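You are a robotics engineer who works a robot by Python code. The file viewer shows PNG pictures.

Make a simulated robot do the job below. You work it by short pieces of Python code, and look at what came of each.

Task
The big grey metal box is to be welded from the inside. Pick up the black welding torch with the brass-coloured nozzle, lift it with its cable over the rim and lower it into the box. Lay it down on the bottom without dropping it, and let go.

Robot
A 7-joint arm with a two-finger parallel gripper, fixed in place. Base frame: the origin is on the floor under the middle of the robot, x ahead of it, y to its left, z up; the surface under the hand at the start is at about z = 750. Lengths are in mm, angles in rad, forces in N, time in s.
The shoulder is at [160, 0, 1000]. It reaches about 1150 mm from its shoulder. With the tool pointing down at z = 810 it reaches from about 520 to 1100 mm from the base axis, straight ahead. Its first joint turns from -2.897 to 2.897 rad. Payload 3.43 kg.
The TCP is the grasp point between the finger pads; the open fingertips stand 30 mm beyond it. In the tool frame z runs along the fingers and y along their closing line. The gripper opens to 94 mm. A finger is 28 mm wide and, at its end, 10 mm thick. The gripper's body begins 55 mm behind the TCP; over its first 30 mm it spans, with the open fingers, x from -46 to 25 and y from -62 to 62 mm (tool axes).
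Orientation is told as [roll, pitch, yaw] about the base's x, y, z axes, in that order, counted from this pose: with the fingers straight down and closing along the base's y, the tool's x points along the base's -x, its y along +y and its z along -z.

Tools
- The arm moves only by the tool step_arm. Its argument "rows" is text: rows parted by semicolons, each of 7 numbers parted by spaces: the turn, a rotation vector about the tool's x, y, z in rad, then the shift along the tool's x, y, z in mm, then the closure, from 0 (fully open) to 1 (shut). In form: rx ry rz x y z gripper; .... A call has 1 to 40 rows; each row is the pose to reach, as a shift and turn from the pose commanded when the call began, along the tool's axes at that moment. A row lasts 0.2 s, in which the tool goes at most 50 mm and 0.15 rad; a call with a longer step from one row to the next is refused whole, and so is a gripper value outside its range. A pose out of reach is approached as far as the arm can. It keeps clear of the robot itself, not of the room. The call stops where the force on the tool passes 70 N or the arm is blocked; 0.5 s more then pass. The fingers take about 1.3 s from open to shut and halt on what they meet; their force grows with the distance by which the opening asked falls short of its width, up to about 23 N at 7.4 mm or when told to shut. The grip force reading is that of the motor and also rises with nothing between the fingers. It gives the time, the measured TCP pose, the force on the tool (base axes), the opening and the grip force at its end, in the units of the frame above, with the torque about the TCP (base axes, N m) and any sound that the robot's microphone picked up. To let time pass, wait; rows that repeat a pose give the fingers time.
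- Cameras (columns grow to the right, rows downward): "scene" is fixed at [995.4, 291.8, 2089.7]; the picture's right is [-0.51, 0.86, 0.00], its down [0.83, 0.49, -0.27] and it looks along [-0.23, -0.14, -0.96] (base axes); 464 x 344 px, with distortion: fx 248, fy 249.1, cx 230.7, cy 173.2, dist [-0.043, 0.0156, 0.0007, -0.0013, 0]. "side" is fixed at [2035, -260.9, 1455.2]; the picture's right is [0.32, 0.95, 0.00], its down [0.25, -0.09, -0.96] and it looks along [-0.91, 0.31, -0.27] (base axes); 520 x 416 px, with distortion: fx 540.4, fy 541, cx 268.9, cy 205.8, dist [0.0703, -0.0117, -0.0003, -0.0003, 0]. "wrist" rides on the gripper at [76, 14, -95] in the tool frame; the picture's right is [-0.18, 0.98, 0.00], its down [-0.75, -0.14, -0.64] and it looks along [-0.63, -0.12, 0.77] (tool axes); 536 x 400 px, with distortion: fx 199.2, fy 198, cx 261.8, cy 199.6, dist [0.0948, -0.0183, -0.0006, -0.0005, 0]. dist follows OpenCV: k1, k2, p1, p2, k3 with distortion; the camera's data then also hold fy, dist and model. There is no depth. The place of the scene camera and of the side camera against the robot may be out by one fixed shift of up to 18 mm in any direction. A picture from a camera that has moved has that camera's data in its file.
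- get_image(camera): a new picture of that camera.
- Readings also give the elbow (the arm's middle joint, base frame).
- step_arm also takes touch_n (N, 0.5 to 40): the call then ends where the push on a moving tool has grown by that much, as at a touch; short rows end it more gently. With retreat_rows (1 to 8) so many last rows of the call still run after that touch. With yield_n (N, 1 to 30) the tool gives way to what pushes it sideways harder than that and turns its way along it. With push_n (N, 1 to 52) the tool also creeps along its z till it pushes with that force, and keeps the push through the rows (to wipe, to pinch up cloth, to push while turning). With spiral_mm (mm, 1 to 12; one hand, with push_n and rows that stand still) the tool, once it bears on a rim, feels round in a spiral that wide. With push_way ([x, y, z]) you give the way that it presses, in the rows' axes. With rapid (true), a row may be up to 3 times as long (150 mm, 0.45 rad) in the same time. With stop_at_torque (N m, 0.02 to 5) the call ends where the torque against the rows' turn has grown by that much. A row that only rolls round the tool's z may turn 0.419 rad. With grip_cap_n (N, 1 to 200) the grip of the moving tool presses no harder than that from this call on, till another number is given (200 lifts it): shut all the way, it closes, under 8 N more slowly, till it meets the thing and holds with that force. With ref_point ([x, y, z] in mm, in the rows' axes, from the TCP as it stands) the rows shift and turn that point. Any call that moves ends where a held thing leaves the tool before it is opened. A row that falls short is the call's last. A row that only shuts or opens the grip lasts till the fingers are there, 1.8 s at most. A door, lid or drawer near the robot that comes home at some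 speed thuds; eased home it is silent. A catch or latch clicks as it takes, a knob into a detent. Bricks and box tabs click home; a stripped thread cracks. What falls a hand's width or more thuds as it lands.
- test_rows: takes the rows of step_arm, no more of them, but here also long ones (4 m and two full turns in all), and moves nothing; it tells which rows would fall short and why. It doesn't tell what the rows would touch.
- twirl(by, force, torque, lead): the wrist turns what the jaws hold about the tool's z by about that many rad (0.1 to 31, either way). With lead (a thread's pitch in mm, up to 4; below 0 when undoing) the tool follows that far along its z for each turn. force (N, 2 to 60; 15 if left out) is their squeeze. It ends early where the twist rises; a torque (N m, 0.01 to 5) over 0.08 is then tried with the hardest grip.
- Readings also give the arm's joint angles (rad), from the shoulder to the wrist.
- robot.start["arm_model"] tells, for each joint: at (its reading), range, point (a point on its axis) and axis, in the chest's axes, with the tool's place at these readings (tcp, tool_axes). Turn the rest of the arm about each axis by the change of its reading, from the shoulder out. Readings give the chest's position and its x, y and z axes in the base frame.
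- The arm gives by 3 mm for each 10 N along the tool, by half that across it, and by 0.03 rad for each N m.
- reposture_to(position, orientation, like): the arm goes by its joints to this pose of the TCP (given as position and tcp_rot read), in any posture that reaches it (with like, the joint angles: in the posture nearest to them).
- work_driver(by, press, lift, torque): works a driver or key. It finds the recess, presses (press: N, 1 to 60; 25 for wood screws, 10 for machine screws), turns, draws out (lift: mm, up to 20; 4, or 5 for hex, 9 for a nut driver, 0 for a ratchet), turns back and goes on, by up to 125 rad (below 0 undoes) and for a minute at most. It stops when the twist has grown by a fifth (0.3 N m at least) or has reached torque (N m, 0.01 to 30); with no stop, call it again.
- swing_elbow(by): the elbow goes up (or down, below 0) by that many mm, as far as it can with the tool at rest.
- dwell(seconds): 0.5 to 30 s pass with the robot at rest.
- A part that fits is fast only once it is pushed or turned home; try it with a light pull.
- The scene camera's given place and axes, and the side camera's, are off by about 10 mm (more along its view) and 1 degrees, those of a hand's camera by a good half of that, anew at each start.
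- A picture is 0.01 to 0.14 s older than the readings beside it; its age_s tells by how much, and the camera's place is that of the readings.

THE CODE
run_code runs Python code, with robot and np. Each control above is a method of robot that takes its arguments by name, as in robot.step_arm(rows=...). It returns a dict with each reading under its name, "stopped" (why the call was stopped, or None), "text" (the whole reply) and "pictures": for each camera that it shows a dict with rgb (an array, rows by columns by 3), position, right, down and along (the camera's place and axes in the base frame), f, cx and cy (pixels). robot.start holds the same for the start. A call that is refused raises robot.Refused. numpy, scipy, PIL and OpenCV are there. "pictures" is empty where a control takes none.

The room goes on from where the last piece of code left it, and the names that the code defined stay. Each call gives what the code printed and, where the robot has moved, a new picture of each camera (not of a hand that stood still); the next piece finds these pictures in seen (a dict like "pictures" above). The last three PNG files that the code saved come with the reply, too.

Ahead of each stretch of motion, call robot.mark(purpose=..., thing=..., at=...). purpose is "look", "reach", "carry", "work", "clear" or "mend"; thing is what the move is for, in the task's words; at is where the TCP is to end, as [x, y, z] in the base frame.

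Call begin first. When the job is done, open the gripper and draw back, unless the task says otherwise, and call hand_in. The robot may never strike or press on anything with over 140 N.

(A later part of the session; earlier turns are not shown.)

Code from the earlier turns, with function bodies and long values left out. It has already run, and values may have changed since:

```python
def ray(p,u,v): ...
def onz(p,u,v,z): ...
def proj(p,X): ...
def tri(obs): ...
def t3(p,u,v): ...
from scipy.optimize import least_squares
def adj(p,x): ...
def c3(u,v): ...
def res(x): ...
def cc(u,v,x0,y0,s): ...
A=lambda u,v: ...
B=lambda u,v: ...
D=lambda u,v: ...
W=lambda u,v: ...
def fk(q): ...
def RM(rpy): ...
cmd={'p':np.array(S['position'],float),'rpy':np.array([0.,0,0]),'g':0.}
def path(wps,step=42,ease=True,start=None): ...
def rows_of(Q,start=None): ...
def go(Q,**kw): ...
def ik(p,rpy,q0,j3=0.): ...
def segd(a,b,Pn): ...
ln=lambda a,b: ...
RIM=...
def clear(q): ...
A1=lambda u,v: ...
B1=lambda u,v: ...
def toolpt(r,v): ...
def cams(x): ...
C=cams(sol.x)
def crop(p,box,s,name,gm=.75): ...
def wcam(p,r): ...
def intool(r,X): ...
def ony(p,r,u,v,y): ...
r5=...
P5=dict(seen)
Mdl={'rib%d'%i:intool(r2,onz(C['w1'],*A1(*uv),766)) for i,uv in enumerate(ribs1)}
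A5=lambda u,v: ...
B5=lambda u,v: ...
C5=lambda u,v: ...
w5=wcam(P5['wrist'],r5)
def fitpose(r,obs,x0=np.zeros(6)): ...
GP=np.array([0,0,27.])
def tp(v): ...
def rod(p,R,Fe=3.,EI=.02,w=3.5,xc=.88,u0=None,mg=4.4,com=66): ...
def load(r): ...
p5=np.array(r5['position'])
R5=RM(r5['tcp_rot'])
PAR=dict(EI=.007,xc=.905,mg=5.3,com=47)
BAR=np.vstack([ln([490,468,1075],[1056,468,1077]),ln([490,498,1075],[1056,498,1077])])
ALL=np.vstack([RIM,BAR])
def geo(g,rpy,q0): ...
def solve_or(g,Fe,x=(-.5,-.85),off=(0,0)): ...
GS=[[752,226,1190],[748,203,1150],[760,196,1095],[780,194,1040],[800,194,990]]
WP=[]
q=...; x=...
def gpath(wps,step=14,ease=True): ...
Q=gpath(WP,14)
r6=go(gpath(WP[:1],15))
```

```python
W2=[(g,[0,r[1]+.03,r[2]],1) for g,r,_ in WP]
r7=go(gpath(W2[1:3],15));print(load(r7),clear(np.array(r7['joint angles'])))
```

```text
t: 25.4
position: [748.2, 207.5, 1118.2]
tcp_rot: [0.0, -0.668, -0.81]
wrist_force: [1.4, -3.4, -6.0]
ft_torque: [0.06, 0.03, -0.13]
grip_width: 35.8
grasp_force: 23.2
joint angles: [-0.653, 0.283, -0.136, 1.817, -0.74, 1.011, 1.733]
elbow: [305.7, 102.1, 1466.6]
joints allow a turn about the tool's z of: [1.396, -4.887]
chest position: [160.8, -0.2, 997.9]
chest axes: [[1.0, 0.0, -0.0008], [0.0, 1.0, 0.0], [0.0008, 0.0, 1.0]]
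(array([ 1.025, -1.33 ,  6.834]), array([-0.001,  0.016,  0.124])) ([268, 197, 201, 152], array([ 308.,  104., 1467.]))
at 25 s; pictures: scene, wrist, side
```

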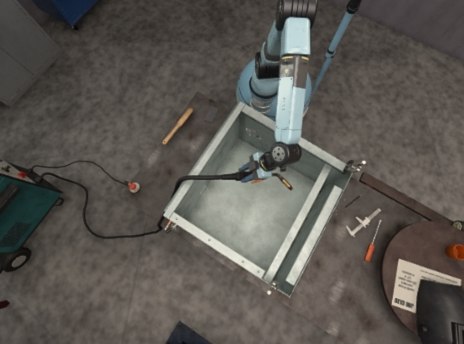

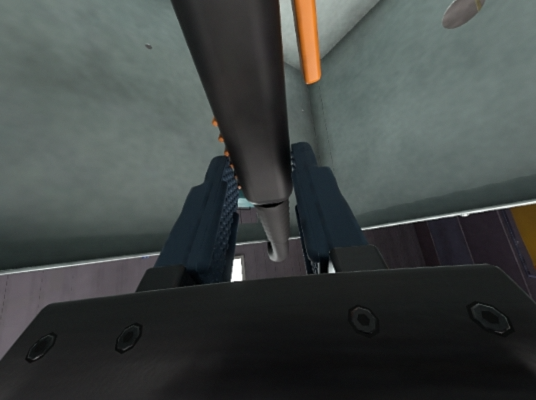

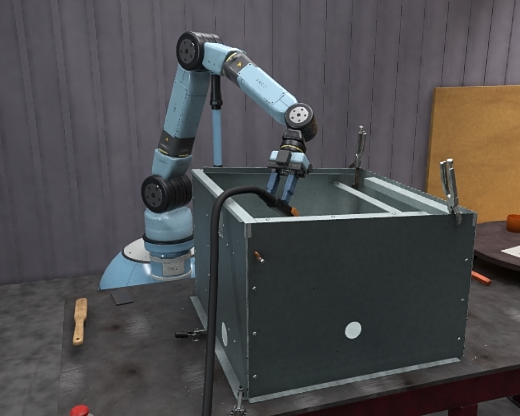

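```python
P7=dict(seen)
crop(P7['scene'],(150,120,360,250),7,'c.png');crop(P7['side'],(150,20,380,240),5,'b.png')
TIP=np.array([266,77,-7.]);print(tp(Mdl['nozzle tip']),toolpt(r7,TIP),(proj(C['sc'],toolpt(r7,TIP))+.5-[150,120])*7)
print('r6 tip',proj(C['sc'],toolpt(r6,TIP)),proj(C['sd'],toolpt(r6,TIP)))
print('floor corner',tri([(C['sc'],*A(540,295)),(w5,105,61)]), 'far right',onz(w5,*A5(676,640),750),'far left',tri([(C['wr'],*B(710,778)),(w5,486,13)]))
PAR['xc']=.89
for r in(r6,r7): print(load(r),[rod(np.array(r['position']),RM(r['tcp_rot']),Fe,**PAR)[:2] for Fe in(2.6,)])
q=np.array(r7['joint angles'])
for g,rpy in[([782,196,1040],[0,-.87,-.93]),([805,200,990],[0,-1.05,-1.0]),([805,200,975],[0,-1.05,-1.0]),([810,215,930],[0,-.85,-1.03]),([805,240,860],[0,-.56,-1.03]),([790,275,770],[0,-.2,-1.0])]:
    R=RM(rpy);p=np.array(g)-R@GP
    for j3 in(-.14,-.3):
        q=ik(p,rpy,q,j3);J=fk(q)[2];print(g,j3,q.round(2),clear(q),J[5].round(),round(segd(J[4],J[5],BAR)),(p+R@TIP).round())
```

```text
[256.995  79.696 -10.207] [656.995 414.982 958.93 ] [[1001.423  483.465]]
r6 tip [[320.521 183.452]] [[353.637 167.1  ]]
floor corner (array([506.7,  46.9, 783.7]), [0.4, 0.4]) far right [1059.002  171.657  750.   ] far left (array([1049.3,  568.8,  770.3]), [0.9, 0.9])
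(array([-2.064, -0.795,  8.45 ]), array([-0.005, -0.016,  0.059])) [(array([-2.081, -0.756,  7.509]), array([ 0.066, -0.089,  0.088]))]
(array([ 1.025, -1.33 ,  6.834]), array([-0.001,  0.016,  0.124])) [(array([-0.304, -0.917,  5.765]), array([ 0.063, -0.144,  0.091]))]
[782, 196, 1040] -0.14 [-0.69  0.43 -0.14  1.83 -0.97  1.07  2.07] ([240, 138, 145, 159], array([ 356.,  153., 1435.])) [ 676.  338. 1190.] 173 [726. 400. 859.]
[782, 196, 1040] -0.3 [-0.82  0.44 -0.3   1.83 -0.91  1.02  2.03] ([247, 137, 144, 159], array([ 343.,  174., 1433.])) [ 676.  338. 1190.] 173 [726. 400. 859.]
[805, 200, 990] -0.14 [-0.71  0.59 -0.14  1.78 -1.11  1.17  2.28] ([206, 101, 111, 111], array([ 403.,  199., 1391.])) [ 696.  369. 1105.] 103 [782. 378. 776.]
[805, 200, 990] -0.3 [-0.83  0.6  -0.3   1.78 -1.04  1.1   2.24] ([214, 96, 108, 111], array([ 386.,  224., 1387.])) [ 696.  369. 1105.] 103 [782. 378. 776.]
[805, 200, 975] -0.14 [-0.71  0.61 -0.14  1.79 -1.12  1.16  2.31] ([201, 93, 106, 107], array([ 409.,  204., 1385.])) [ 696.  369. 1090.] 100 [782. 378. 761.]
[805, 200, 975] -0.3 [-0.83  0.62 -0.3   1.79 -1.05  1.09  2.27] ([209, 88, 101, 107], array([ 391.,  230., 1381.])) [ 696.  369. 1090.] 100 [782. 378. 761.]
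[810, 215, 930] -0.14 [-0.68  0.65 -0.14  1.74 -0.94  1.04  2.21] ([188, 102, 111, 111], array([ 425.,  205., 1373.])) [ 720.  364. 1083.] 104 [772. 427. 753.]
[810, 215, 930] -0.3 [-0.8   0.66 -0.3   1.74 -0.85  0.97  2.15] ([196, 96, 111, 111], array([ 407.,  232., 1369.])) [ 720.  364. 1083.] 104 [772. 427. 753.]
[805, 240, 860] -0.14 [-0.64  0.69 -0.14  1.73 -0.66  0.84  2.04] ([170, 101, 119, 130], array([ 447.,  204., 1357.])) [ 742.  346. 1057.] 124 [746. 488. 748.]
[805, 240, 860] -0.3 [-0.75  0.71 -0.3   1.73 -0.53  0.79  1.94] ([178, 94, 111, 130], array([ 430.,  233., 1352.])) [ 742.  346. 1057.] 124 [746. 488. 748.]
[790, 275, 770] -0.14 [-0.58  0.78 -0.14  1.72 -0.17  0.63  1.62] ([135, 92, 114, 177], array([ 485.,  204., 1323.])) [765. 314. 997.] 169 [710. 542. 750.]
[790, 275, 770] -0.3 [-0.69  0.8  -0.3   1.72  0.03  0.63  1.46] ([142, 82, 104, 177], array([ 467.,  237., 1317.])) [765. 314. 997.] 165 [710. 542. 750.]
at 25 s; pictures: c.png, b.png
```

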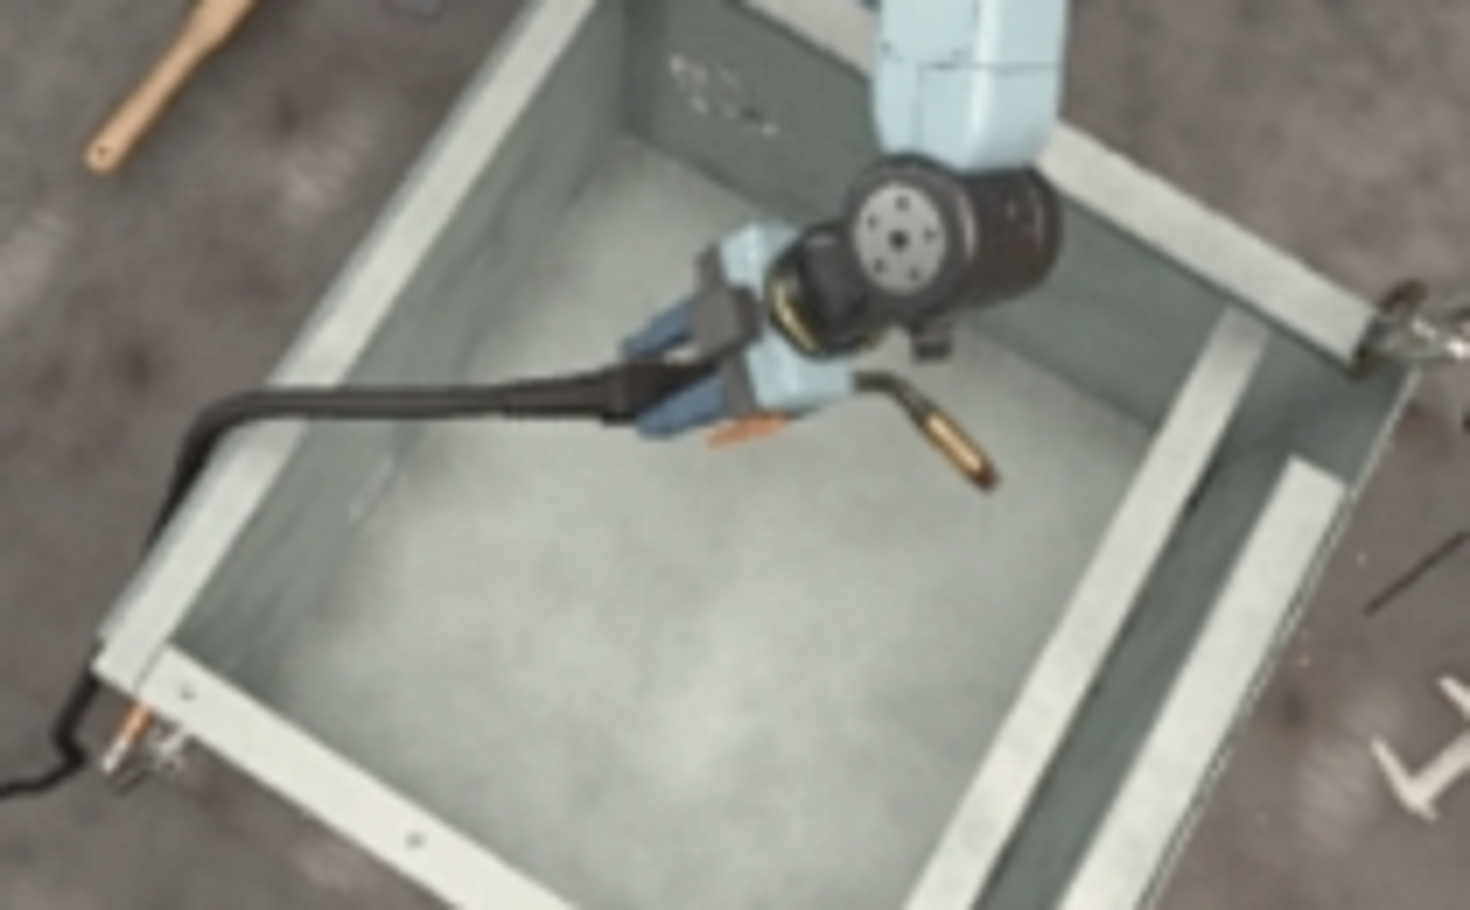

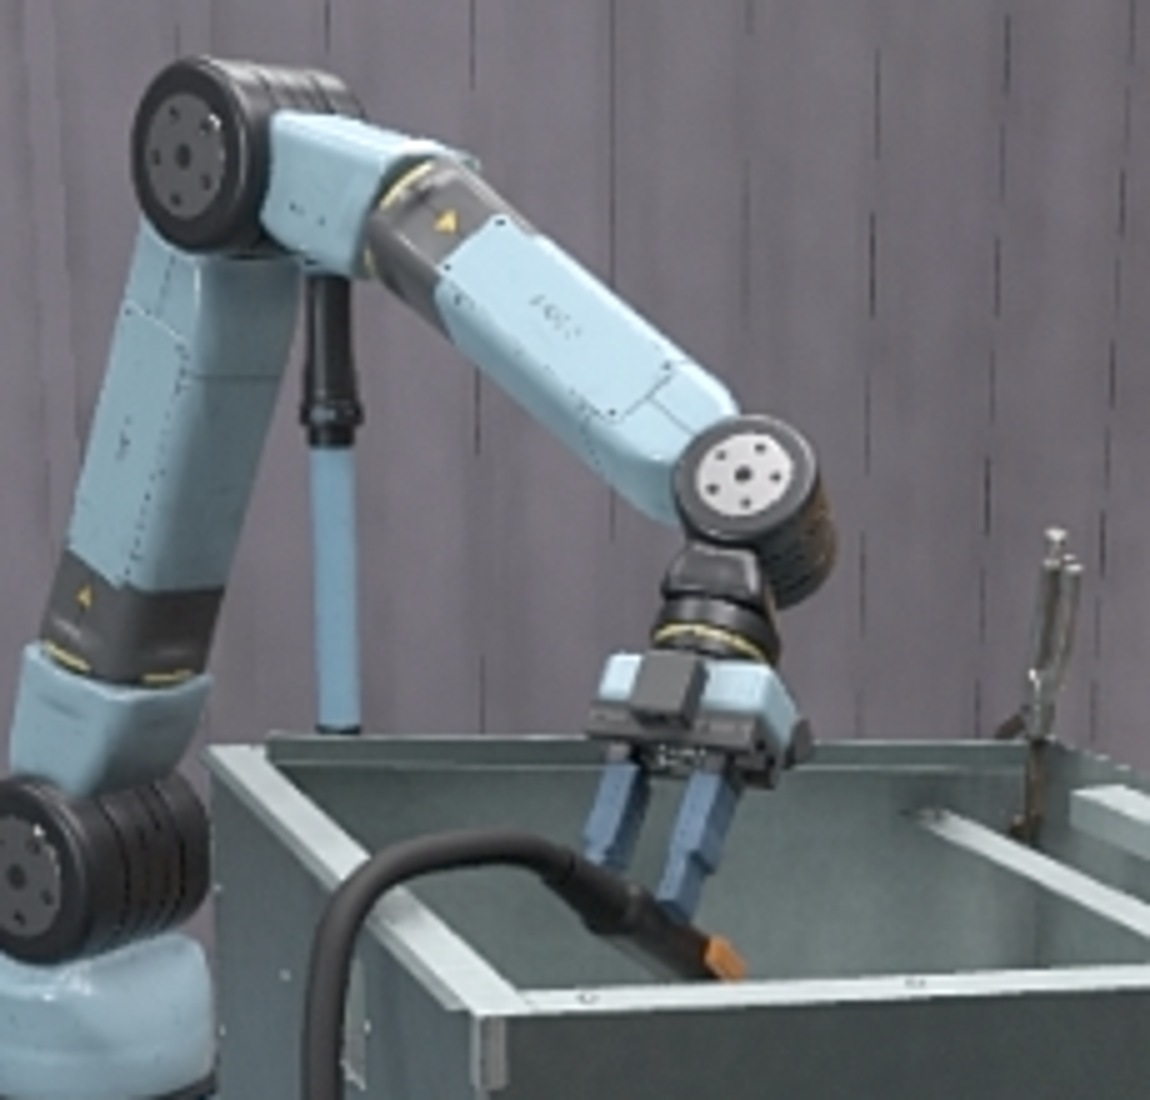

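```python
w7=wcam(P7['wrist'],r7)
def camat(r):
    R7=RM(r7['tcp_rot']);R=RM(r['tcp_rot']);q=dict(w7)
    q['position']=np.array(r['position'])+R@R7.T@(w7['position']-r7['position'])
    for k in('right','down','along'): q[k]=R@R7.T@w7[k]
    return q
w6=camat(r6)
print('hole',tri([(C['sd'],352.7,330),(w5,363,155),(w6,405,76),(w7,463,12)]))
def onplane(c,u,v,ax,val):
    o,d=ray(c,u,v);return (o+d*(val-o[ax])/d[ax]).round()
print('far wall/floor',[onplane(w5,*uv,0,1054) for uv in[A5(676,640),A5(955,395),(486,13)]],onplane(w6,308,133,0,1054),onplane(w6,425,0,0,1054),onplane(w7,380,0,0,1054),onplane(C['wr'],*B(710,778),0,1054),onplane(C['wr'],*B(470,815),0,1054))
print('near right',tri([(C['sc'],*A(540,295)),(w5,105,61),(w6,70,7)]),onplane(w5,105,61,1,36),onplane(C['sc'],*A(540,295),0,494),onplane(C['sc'],*A(985,553),0,496))
crop(P5['wrist'],(0,0,536,290),3,'a.png',1)
```

```text
hole (array([1057. ,  275.7,  872.9]), [2.2, 1.4, 1.7, 2.1])
far wall/floor [array([1054.,  174.,  758.]), array([1054.,  389.,  761.]), array([1054.,  572.,  764.])] [1054.   35.  759.] [1054.  359.  755.] [1054.  201.  755.] [1054.  576.  762.] [1054.  405.  760.]
near right (array([504. ,  46.4, 781.4]), [1.4, 2.3, 3.6]) [498.  36. 762.] [494.  41. 751.] [496. 522. 742.]
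at 25 s; pictures: a.png
```

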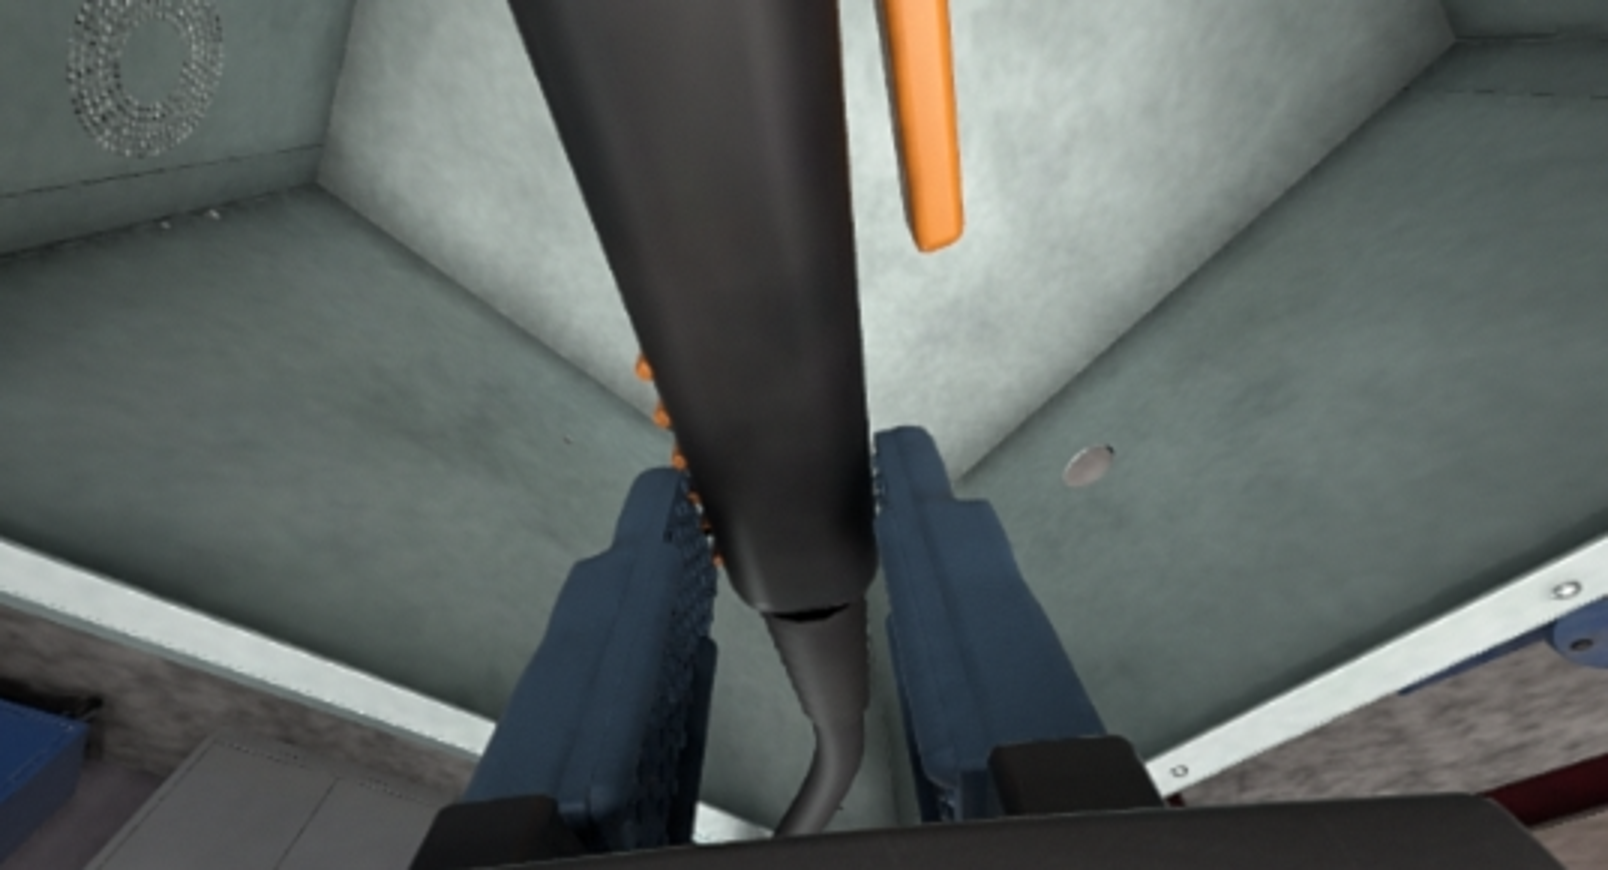

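```python
Q=gpath([([785,198,1042],[0,-.85,-.96],1),([803,202,1000],[0,-1.0,-1.03],1)],15)
t=robot.test_rows(rows=rows_of(Q))['text'];print(len(Q),t,Q[-1][:3]+RM(Q[-1][3:6])@TIP)
if 'every row' in t:
    r8=go(Q);print(load(r8),clear(np.array(r8['joint angles'])),toolpt(r8,TIP))
```

```text
13 every row is in reach [780.293 389.38  794.539]
t: 28.5
position: [791.9, 219.0, 1017.9]
tcp_rot: [0.008, -1.007, -1.043]
wrist_force: [4.4, -8.5, 1.0]
ft_torque: [-0.05, -0.07, -0.07]
grip_width: 35.8
grasp_force: 22.7
joint angles: [-0.771, 0.574, -0.237, 1.754, -1.007, 1.145, 2.204]
elbow: [387.3, 205.5, 1392.2]
joints allow a turn about the tool's z of: [0.873, -5.236]
chest position: [160.7, -0.2, 997.9]
chest axes: [[1.0, 0.0, -0.0007], [0.0, 1.0, 0.0001], [0.0007, -0.0001, 1.0]]
(array([-5.954, -0.54 ,  7.541]), array([-0.004,  0.062,  0.077])) ([215, 115, 123, 123], array([ 388.,  205., 1396.])) [783.538 386.117 797.138]
at 28 s; pictures: scene, wrist, side
```

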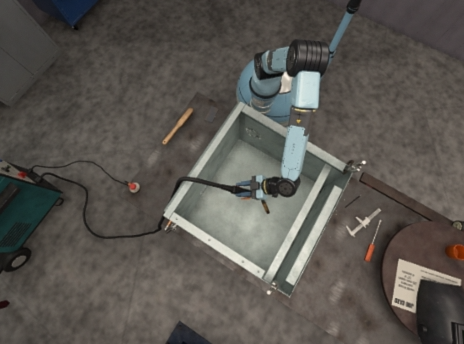

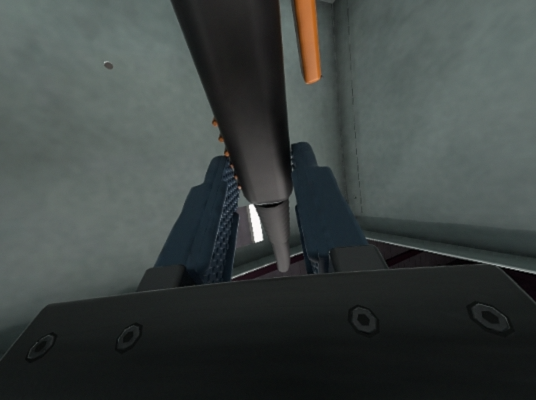

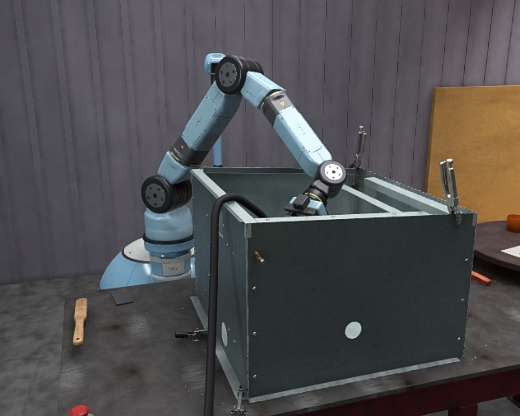

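```python
P8=dict(seen)
PAR.update(mg=6.1,com=35,xc=.885)
print(load(r8),[rod(np.array(r8['position']),RM(r8['tcp_rot']),Fe,**PAR)[:2] for Fe in(10.5,)])
print(load(r7),[rod(np.array(r7['position']),RM(r7['tcp_rot']),Fe,**PAR)[:2] for Fe in(2,)])
q=np.array(r8['joint angles'])
def land(x,y,pitch,yaw,tz):
    R=RM([0,pitch,yaw]);return ([x,y,tz-(R@(TIP-GP))[2]],[0,pitch,yaw],1)
for a in[(808,204,-1.0,-1.09,765),(809,210,-.92,-1.1,759),(808,220,-.8,-1.11,759),(805,240,-.56,-1.14,759),(798,265,-.35,-1.15,759),(795,275,-.17,-1.15,759)]:
    g,rpy,_=land(*a);R=RM(rpy);p=np.array(g)-R@GP
    q=ik(p,rpy,q,-.24);J=fk(q)[2];print(np.round(g),q.round(2),clear(q)[0],round(segd(J[4],J[5],BAR)),(p+R@TIP).round(),*[v.round(2) for v in rod(p,R,10.5,**PAR)[:2]])
crop(P8['scene'],(150,120,360,250),7,'c.png');crop(P8['side'],(180,100,380,260),6,'b.png')
```

```text
(array([-5.954, -0.54 ,  7.541]), array([-0.004,  0.062,  0.077])) [(array([-6.911, -0.935,  5.87 ]), array([ 0.053, -0.207,  0.064]))]
(array([ 1.025, -1.33 ,  6.834]), array([-0.001,  0.016,  0.124])) [(array([ 0.435, -1.053,  6.226]), array([ 0.072, -0.126,  0.107]))]
[808. 204. 970.] [-0.77  0.64 -0.24  1.72 -0.97  1.15  2.24] [198, 101, 101, 101] 93 [797. 392. 765.] [-7.01 -0.27  3.59] [ 0.03 -0.46 -0.  ]
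[809. 210. 950.] [-0.76  0.66 -0.24  1.71 -0.89  1.1   2.21] [193, 102, 102, 102] 95 [792. 413. 759.] [ 5.25 -0.33 21.04] [ 0.05  1.75 -0.  ]
[808. 220. 926.] [-0.74  0.67 -0.24  1.7  -0.78  1.03  2.16] [188, 106, 107, 107] 100 [784. 442. 759.] [-6.62 -0.15 -0.03] [ 0.04 -0.98 -0.01]
[805. 240. 871.] [-0.71  0.71 -0.24  1.68 -0.53  0.89  2.02] [173, 105, 123, 123] 116 [773. 493. 759.] [-5.57 -0.02 -2.34] [ 0.04 -1.32 -0.02]
[798. 265. 818.] [-0.68  0.75 -0.24  1.68 -0.27  0.77  1.85] [156, 98, 118, 142] 136 [761. 535. 759.] [-4.43 -0.07 -2.99] [ 0.04 -1.44 -0.01]
[795. 275. 770.] [-0.64  0.81 -0.24  1.68  0.    0.67  1.61] [134, 92, 115, 179] 169 [756. 551. 759.] [-2.94 -0.02 -2.7 ] [ 0.04 -1.42 -0.  ]
at 28 s; pictures: c.png, b.png
```

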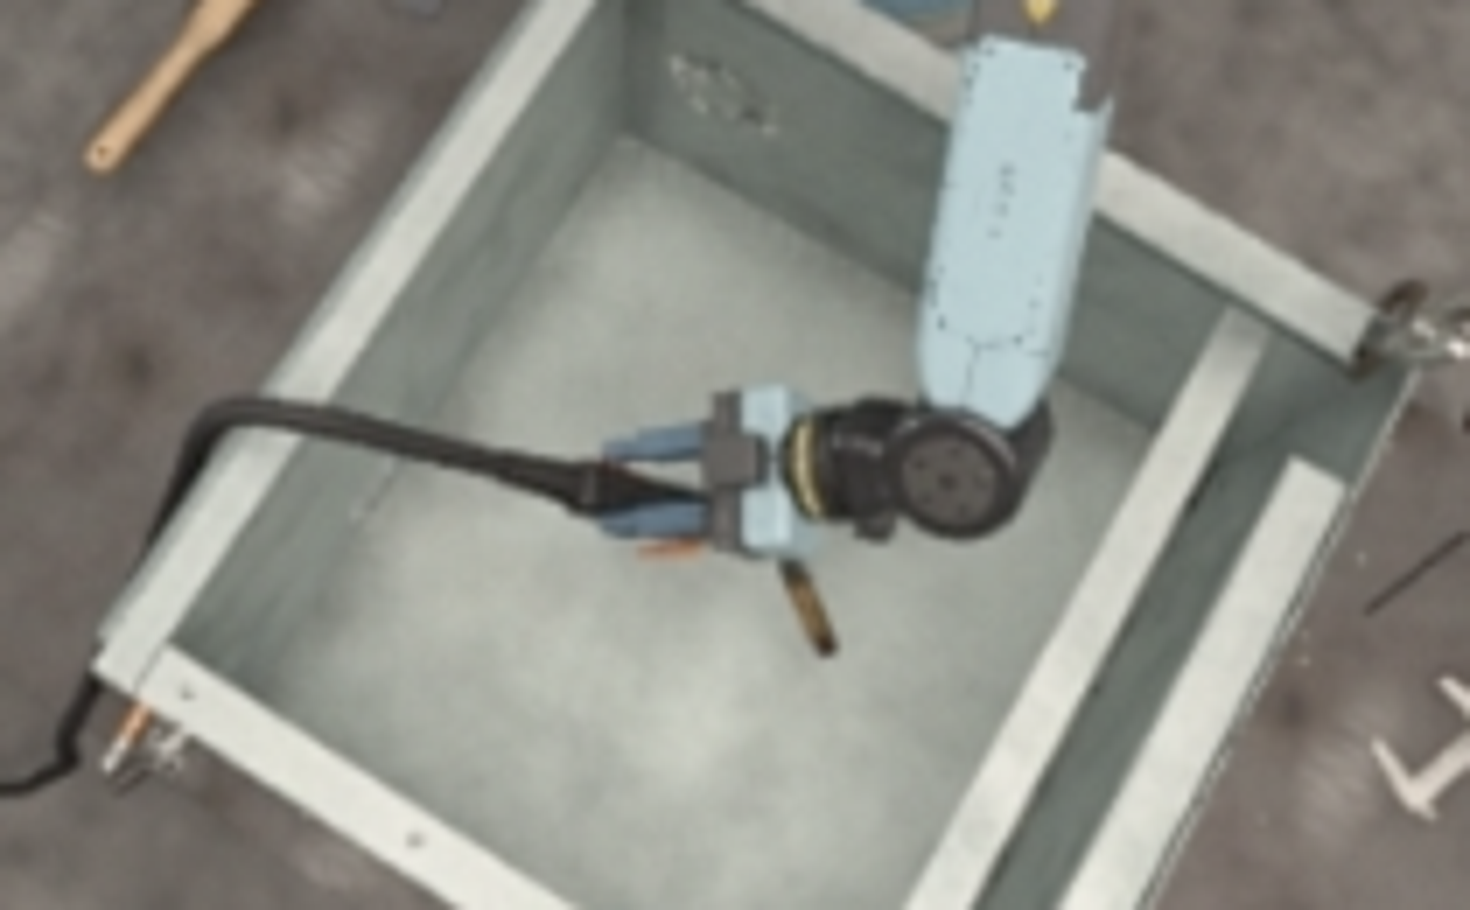

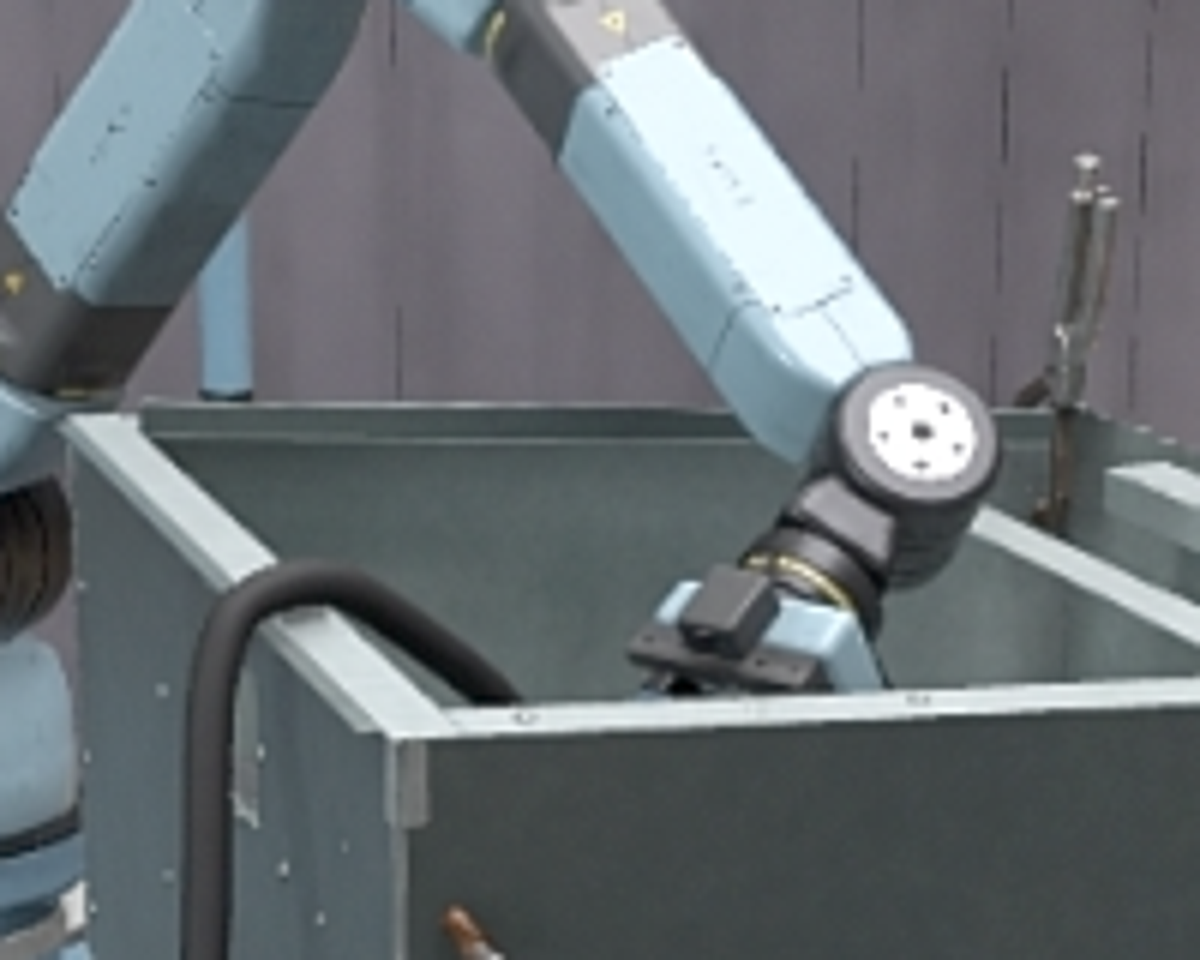

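```python
def tipfit(ob):
    s=least_squares(lambda v:np.concatenate([proj(c,toolpt(r,v))[0]-uv for r,c,uv in ob]),TIP);print(s.x,s.fun);return s.x
TIP=tipfit([(r5,C['sd'],B5(1090,390)),(r5,C['sc'],C5(1292,374)),(r7,C['sc'],C5(994,484)),(r8,C['sc'],C5(828,654)),(r6,C['sd'],(353,166))])
wp=land(808,203,-1.0,-1.09,759);print(wp)
r9=go(gpath([wp],6,ease=False),touch_n=5);print(load(r9),clear(np.array(r9['joint angles'])),toolpt(r9,TIP))
```

```text
[261.385  78.332  -8.544] [-0.561  0.139 -0.749  0.093  0.721  0.078  0.819 -0.107  0.588  0.43 ]
([808, 203, np.float64(959.7429889262581)], [0, -1.0, -1.09], 1)
t: 29.6
position: [793.8, 220.1, 1015.7]
tcp_rot: [0.008, -1.006, -1.055]
wrist_force: [1.8, -1.3, -4.6]
ft_torque: [-0.02, 0.02, -0.08]
grip_width: 35.8
grasp_force: 22.9
joint angles: [-0.77, 0.581, -0.239, 1.749, -0.998, 1.148, 2.208]
elbow: [390.2, 207.2, 1394.6]
joints allow a turn about the tool's z of: [0.873, -5.236]
chest position: [160.8, -0.1, 997.9]
chest axes: [[1.0, 0.0, -0.0008], [0.0, 1.0, 0.0], [0.0008, 0.0, 1.0]]
stopped in row 3: the force on the tool changed by as much as was asked; the commanded pose now lies on the row's line, as far along as the tool got
(array([2.805, 0.891, 4.175]), array([ 0.076, -0.103,  0.03 ])) ([214, 115, 121, 121], array([ 390.,  207., 1394.])) [789.054 387.142 799.817]
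at 30 s; pictures: scene, wrist, side
```

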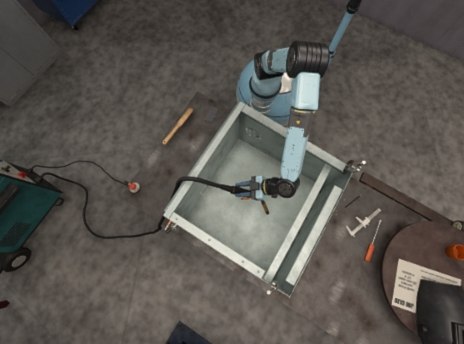

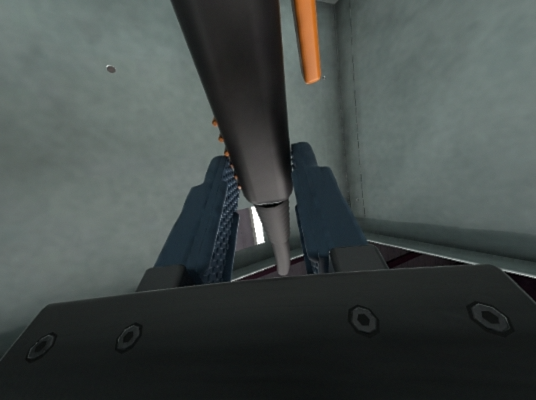

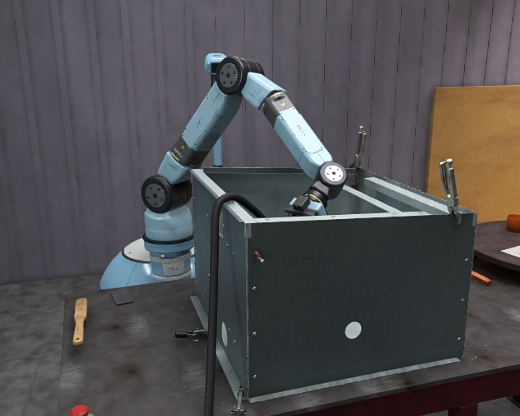

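```python
def dl(d,p,tz,yaw=-1.08): return land(885-.47*d,57+.882*d,-p,yaw,tz)
wp=dl(195,1.0,762);R=RM(wp[1]);q=ik(np.array(wp[0])-R@GP,wp[1],np.array(r9['joint angles']),-.26);J=fk(q)[2]
print(wp,clear(q),J[5].round())
r10=go(gpath([wp],5,ease=False),touch_n=24);print(load(r10),clear(np.array(r10['joint angles'])),toolpt(r10,TIP))
```

```text
([793.35, 228.99, np.float64(962.7429889262581)], [0, -1.0, -1.08], 1) ([202, 76, 76, 76], array([ 398.,  240., 1370.])) [ 701.  401. 1088.]
t: 32.5
position: [784.0, 244.0, 977.4]
tcp_rot: [0.005, -1.007, -1.084]
wrist_force: [3.8, -7.0, 1.6]
ft_torque: [-0.21, -0.12, -0.03]
grip_width: 35.8
grasp_force: 22.8
joint angles: [-0.799, 0.649, -0.229, 1.728, -0.965, 1.175, 2.271]
elbow: [399.5, 232.6, 1371.7]
joints allow a turn about the tool's z of: [2.269, -5.411]
chest position: [160.7, -0.3, 997.9]
chest axes: [[1.0, 0.0, -0.0007], [0.0, 1.0, 0.0002], [0.0007, -0.0002, 1.0]]
(array([-5.609,  0.055,  5.877]), array([-0.007, -0.11 ,  0.031])) ([201, 80, 80, 80], array([ 402.,  233., 1372.])) [784.317 410.756 761.244]
at 32 s; pictures: scene, wrist, side
```

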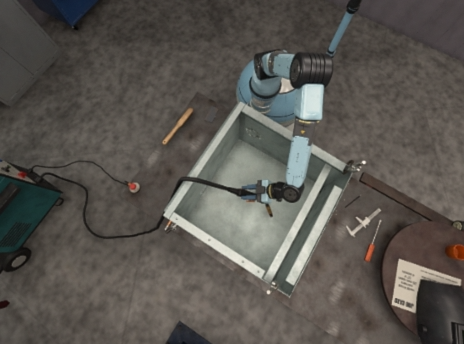

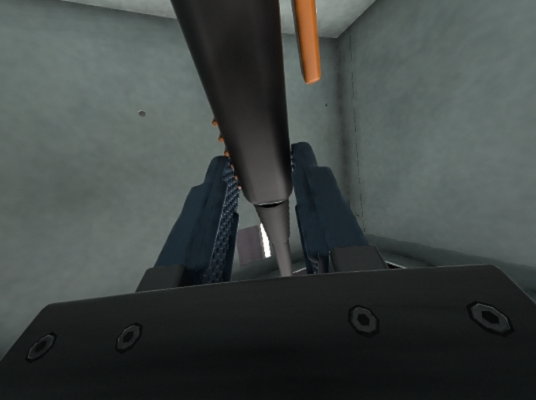

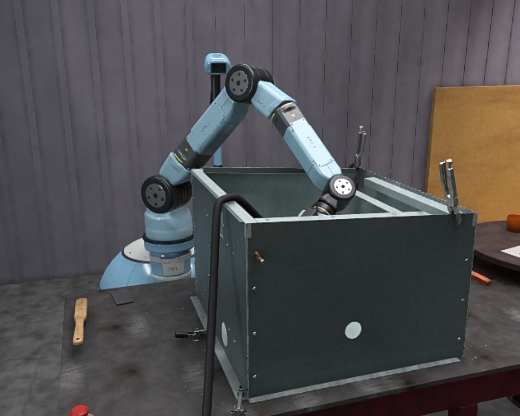

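```python
P10=dict(seen);w10=wcam(P10['wrist'],r10)
print(onplane(w10,338,38,1,33),onplane(w10,338,38,0,1055),onplane(w10,375,0,0,1055),onplane(w10,285,33,1,33))
print(tri([(w10,338,38),(w6,308,133)]))
print('hole right',tri([(w10,142,114),(wcam(P8['wrist'],r8),108,65)]))
print('outside bottom',onplane(C['sd'],*c3(745,1195),0,1056),onplane(C['sd'],*c3(1060,1133),0,1057),onplane(C['sd'],*c3(1390,1070),0,1058))
crop(P10['wrist'],(130,0,430,130),5,'a.png');crop(P10['scene'],(200,130,350,250),8,'c.png')
```

```text
[1061.   33.  749.] [1055.   39.  753.] [1055.  109.  750.] [953.  33. 748.]
(array([1064.2,   28. ,  745.7]), [1.1, 1.1])
hole right (array([721.7,  44.4, 866.7]), [0.5, 0.5])
outside bottom [1056.   31.  753.] [1057.  280.  753.] [1058.  576.  754.]
at 32 s; pictures: a.png, c.png
```

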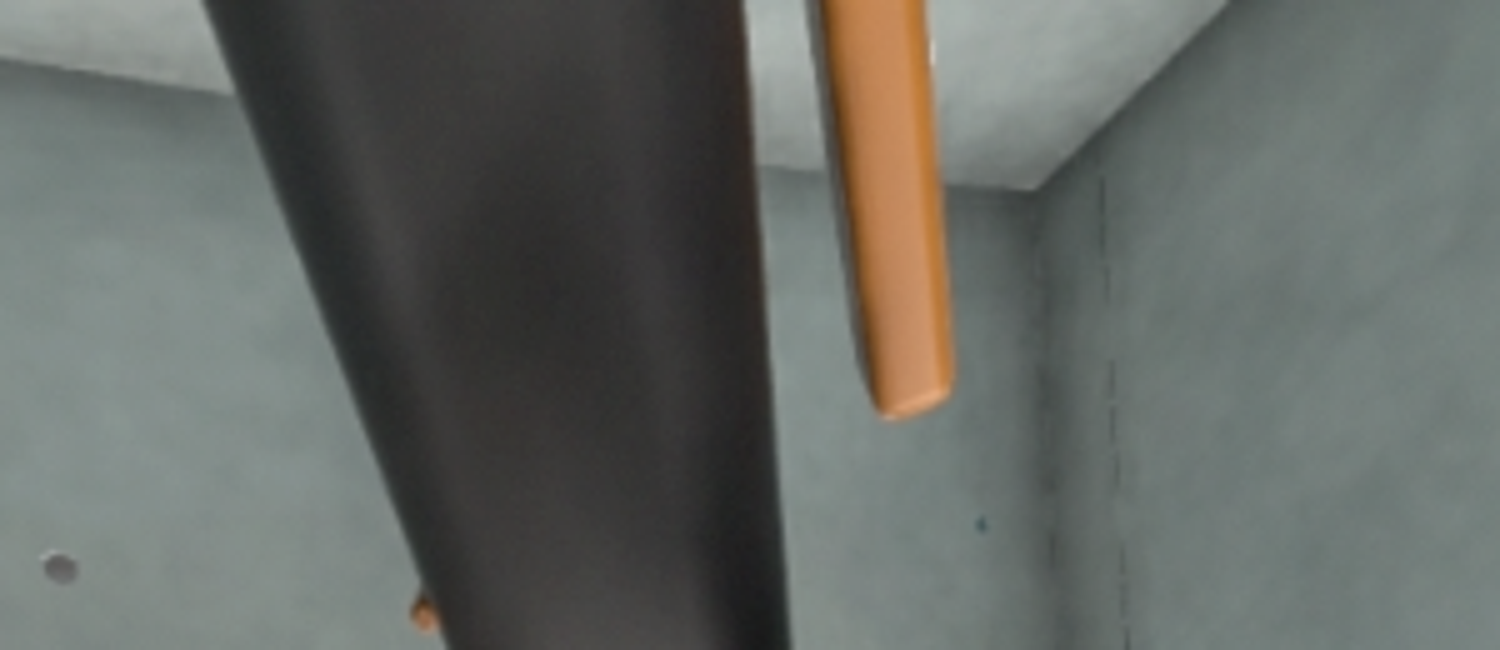

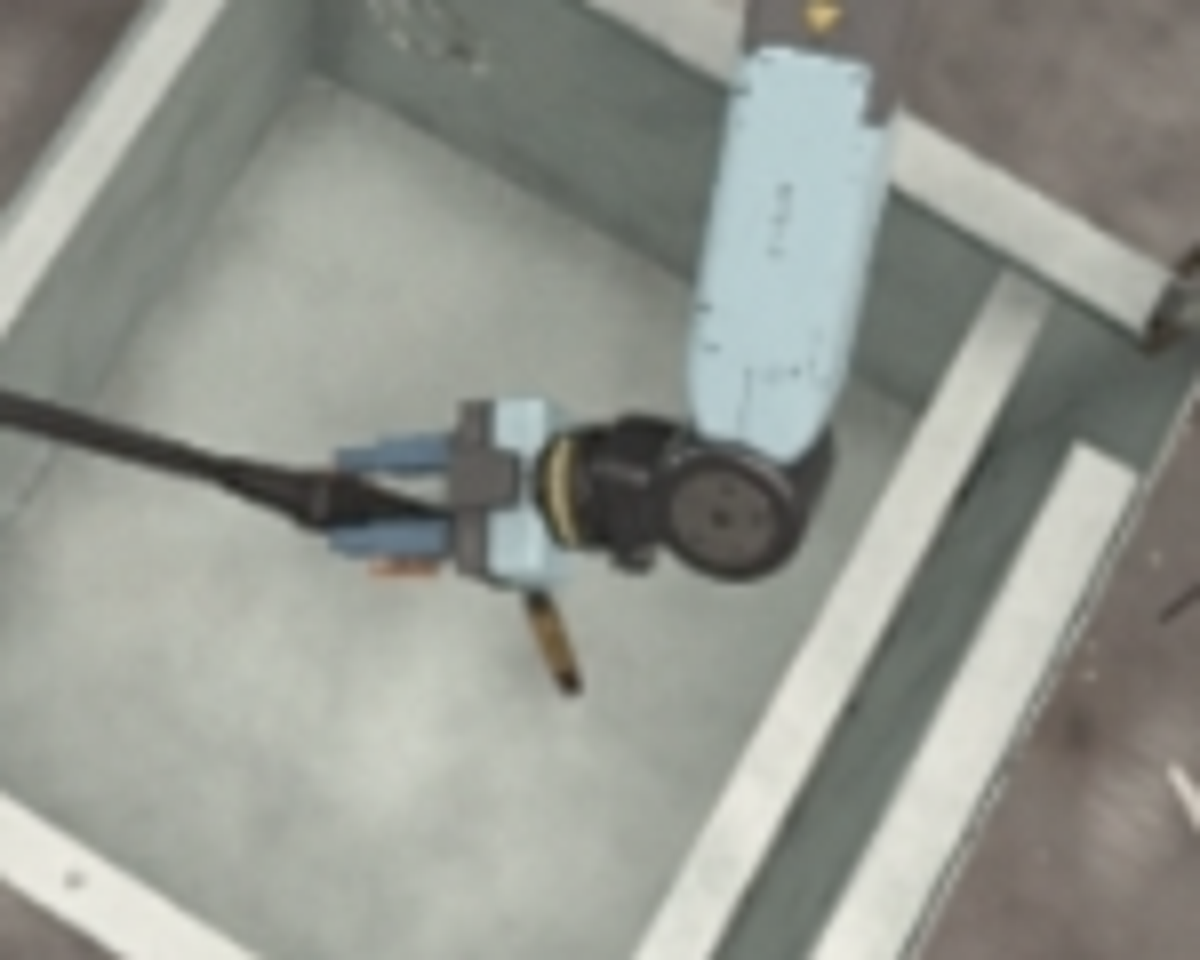

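```python
robot.mark(purpose='carry',thing='black welding torch, laid on the bottom of the box',at=[778,262,793])
r11=go(gpath([dl(199,.97,756.5),dl(217,.84,756)],7,ease=False),touch_n=22);print(load(r11),clear(np.array(r11['joint angles'])),toolpt(r11,TIP))
```

```text
t: 34.8
position: [774.3, 262.7, 948.8]
tcp_rot: [0.018, -0.86, -1.096]
wrist_force: [5.3, -8.4, 9.3]
ft_torque: [-0.31, -0.5, -0.13]
grip_width: 35.8
grasp_force: 23.2
joint angles: [-0.764, 0.651, -0.176, 1.733, -0.871, 1.091, 2.255]
elbow: [406.7, 225.9, 1372.2]
joints allow a turn about the tool's z of: [2.269, -5.411]
chest position: [160.4, 0.2, 997.0]
chest axes: [[1.0, -0.0001, -0.0005], [0.0001, 1.0, 0.0003], [0.0005, -0.0003, 1.0]]
(array([-13.503,   0.848,   1.446]), array([-0.106, -0.165,  0.315])) ([196, 78, 78, 78], array([ 409.,  226., 1371.])) [762.409 456.816 757.205]
at 35 s; pictures: scene, wrist, side
```

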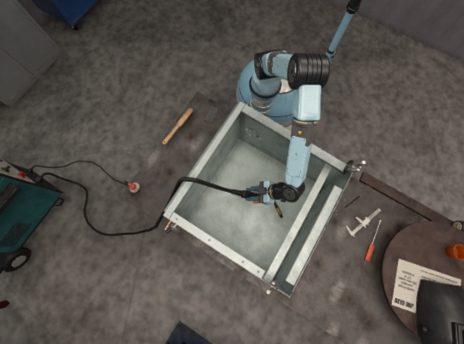

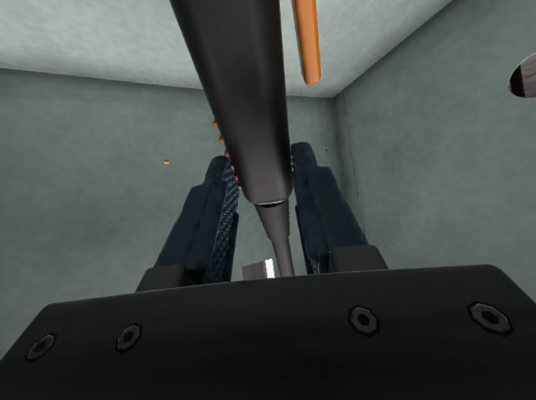

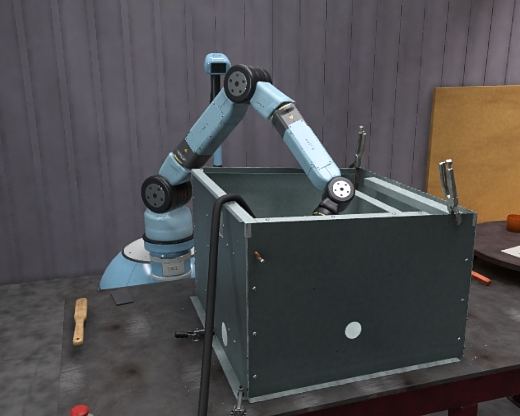

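```python
wps=[dl(232,.73,756),dl(245,.56,756.5),dl(246,.38,757)]
q=np.array(r11['joint angles'])
for g,rpy,_ in wps+[dl(246,.17,758)]:
    q=ik(np.array(g)-RM(rpy)@GP,rpy,q,-.17);print(np.round(g),clear(q)[0])
r12=go(gpath(wps,8,ease=False),touch_n=22);print(load(r12),clear(np.array(r12['joint angles'])),toolpt(r12,TIP))
```

```text
[776. 262. 904.] [192, 77, 77, 77]
[770. 273. 865.] [184, 86, 94, 94]
[769. 274. 821.] [169, 86, 104, 130]
[769. 274. 767.] [143, 85, 106, 183]
t: 39.6
position: [765.2, 280.2, 854.8]
tcp_rot: [0.015, -0.385, -1.091]
wrist_force: [4.7, -8.9, 17.8]
ft_torque: [0.11, -0.4, -0.08]
grip_width: 38.3
grasp_force: 22.9
joint angles: [-0.527, 0.686, 0.031, 1.758, -0.583, 0.801, 2.072]
elbow: [461.5, 177.3, 1360.4]
joints allow a turn about the tool's z of: [2.269, -5.411]
chest position: [160.1, 0.2, 997.0]
chest axes: [[1.0, -0.0001, -0.0002], [0.0001, 1.0, 0.0003], [0.0002, -0.0003, 1.0]]
(array([-16.013,   0.252, -12.715]), array([-0.369,  0.322,  0.235])) ([162, 98, 116, 130], array([ 462.,  176., 1359.])) [721.058 534.431 765.642]
at 40 s; pictures: scene, wrist, side
```

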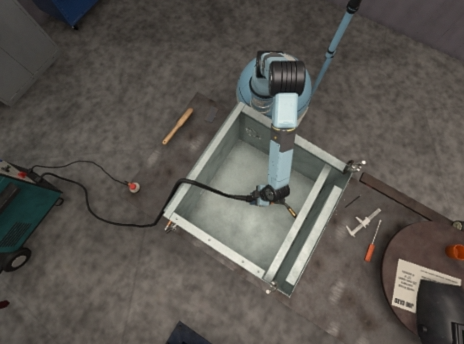

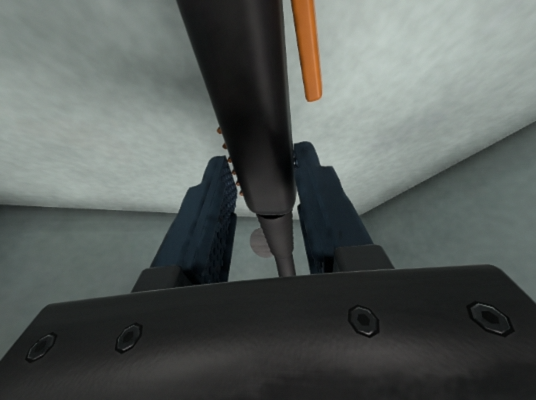

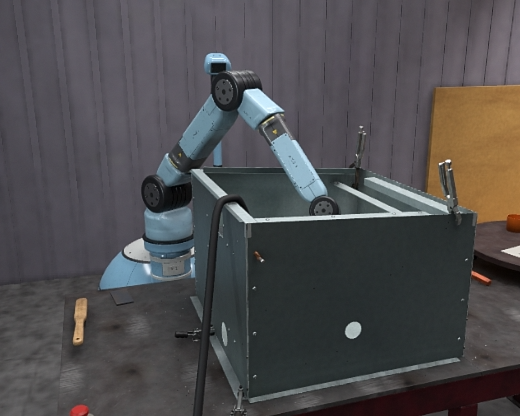

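```python
P12=dict(seen)
crop(P12['wrist'],(150,0,390,290),4,'a.png',.55);crop(P12['scene'],(0,100,360,290),4,'c.png');crop(P12['side'],(60,150,330,416),4,'b.png')
```

```text
at 40 s; pictures: a.png, c.png, b.png
```

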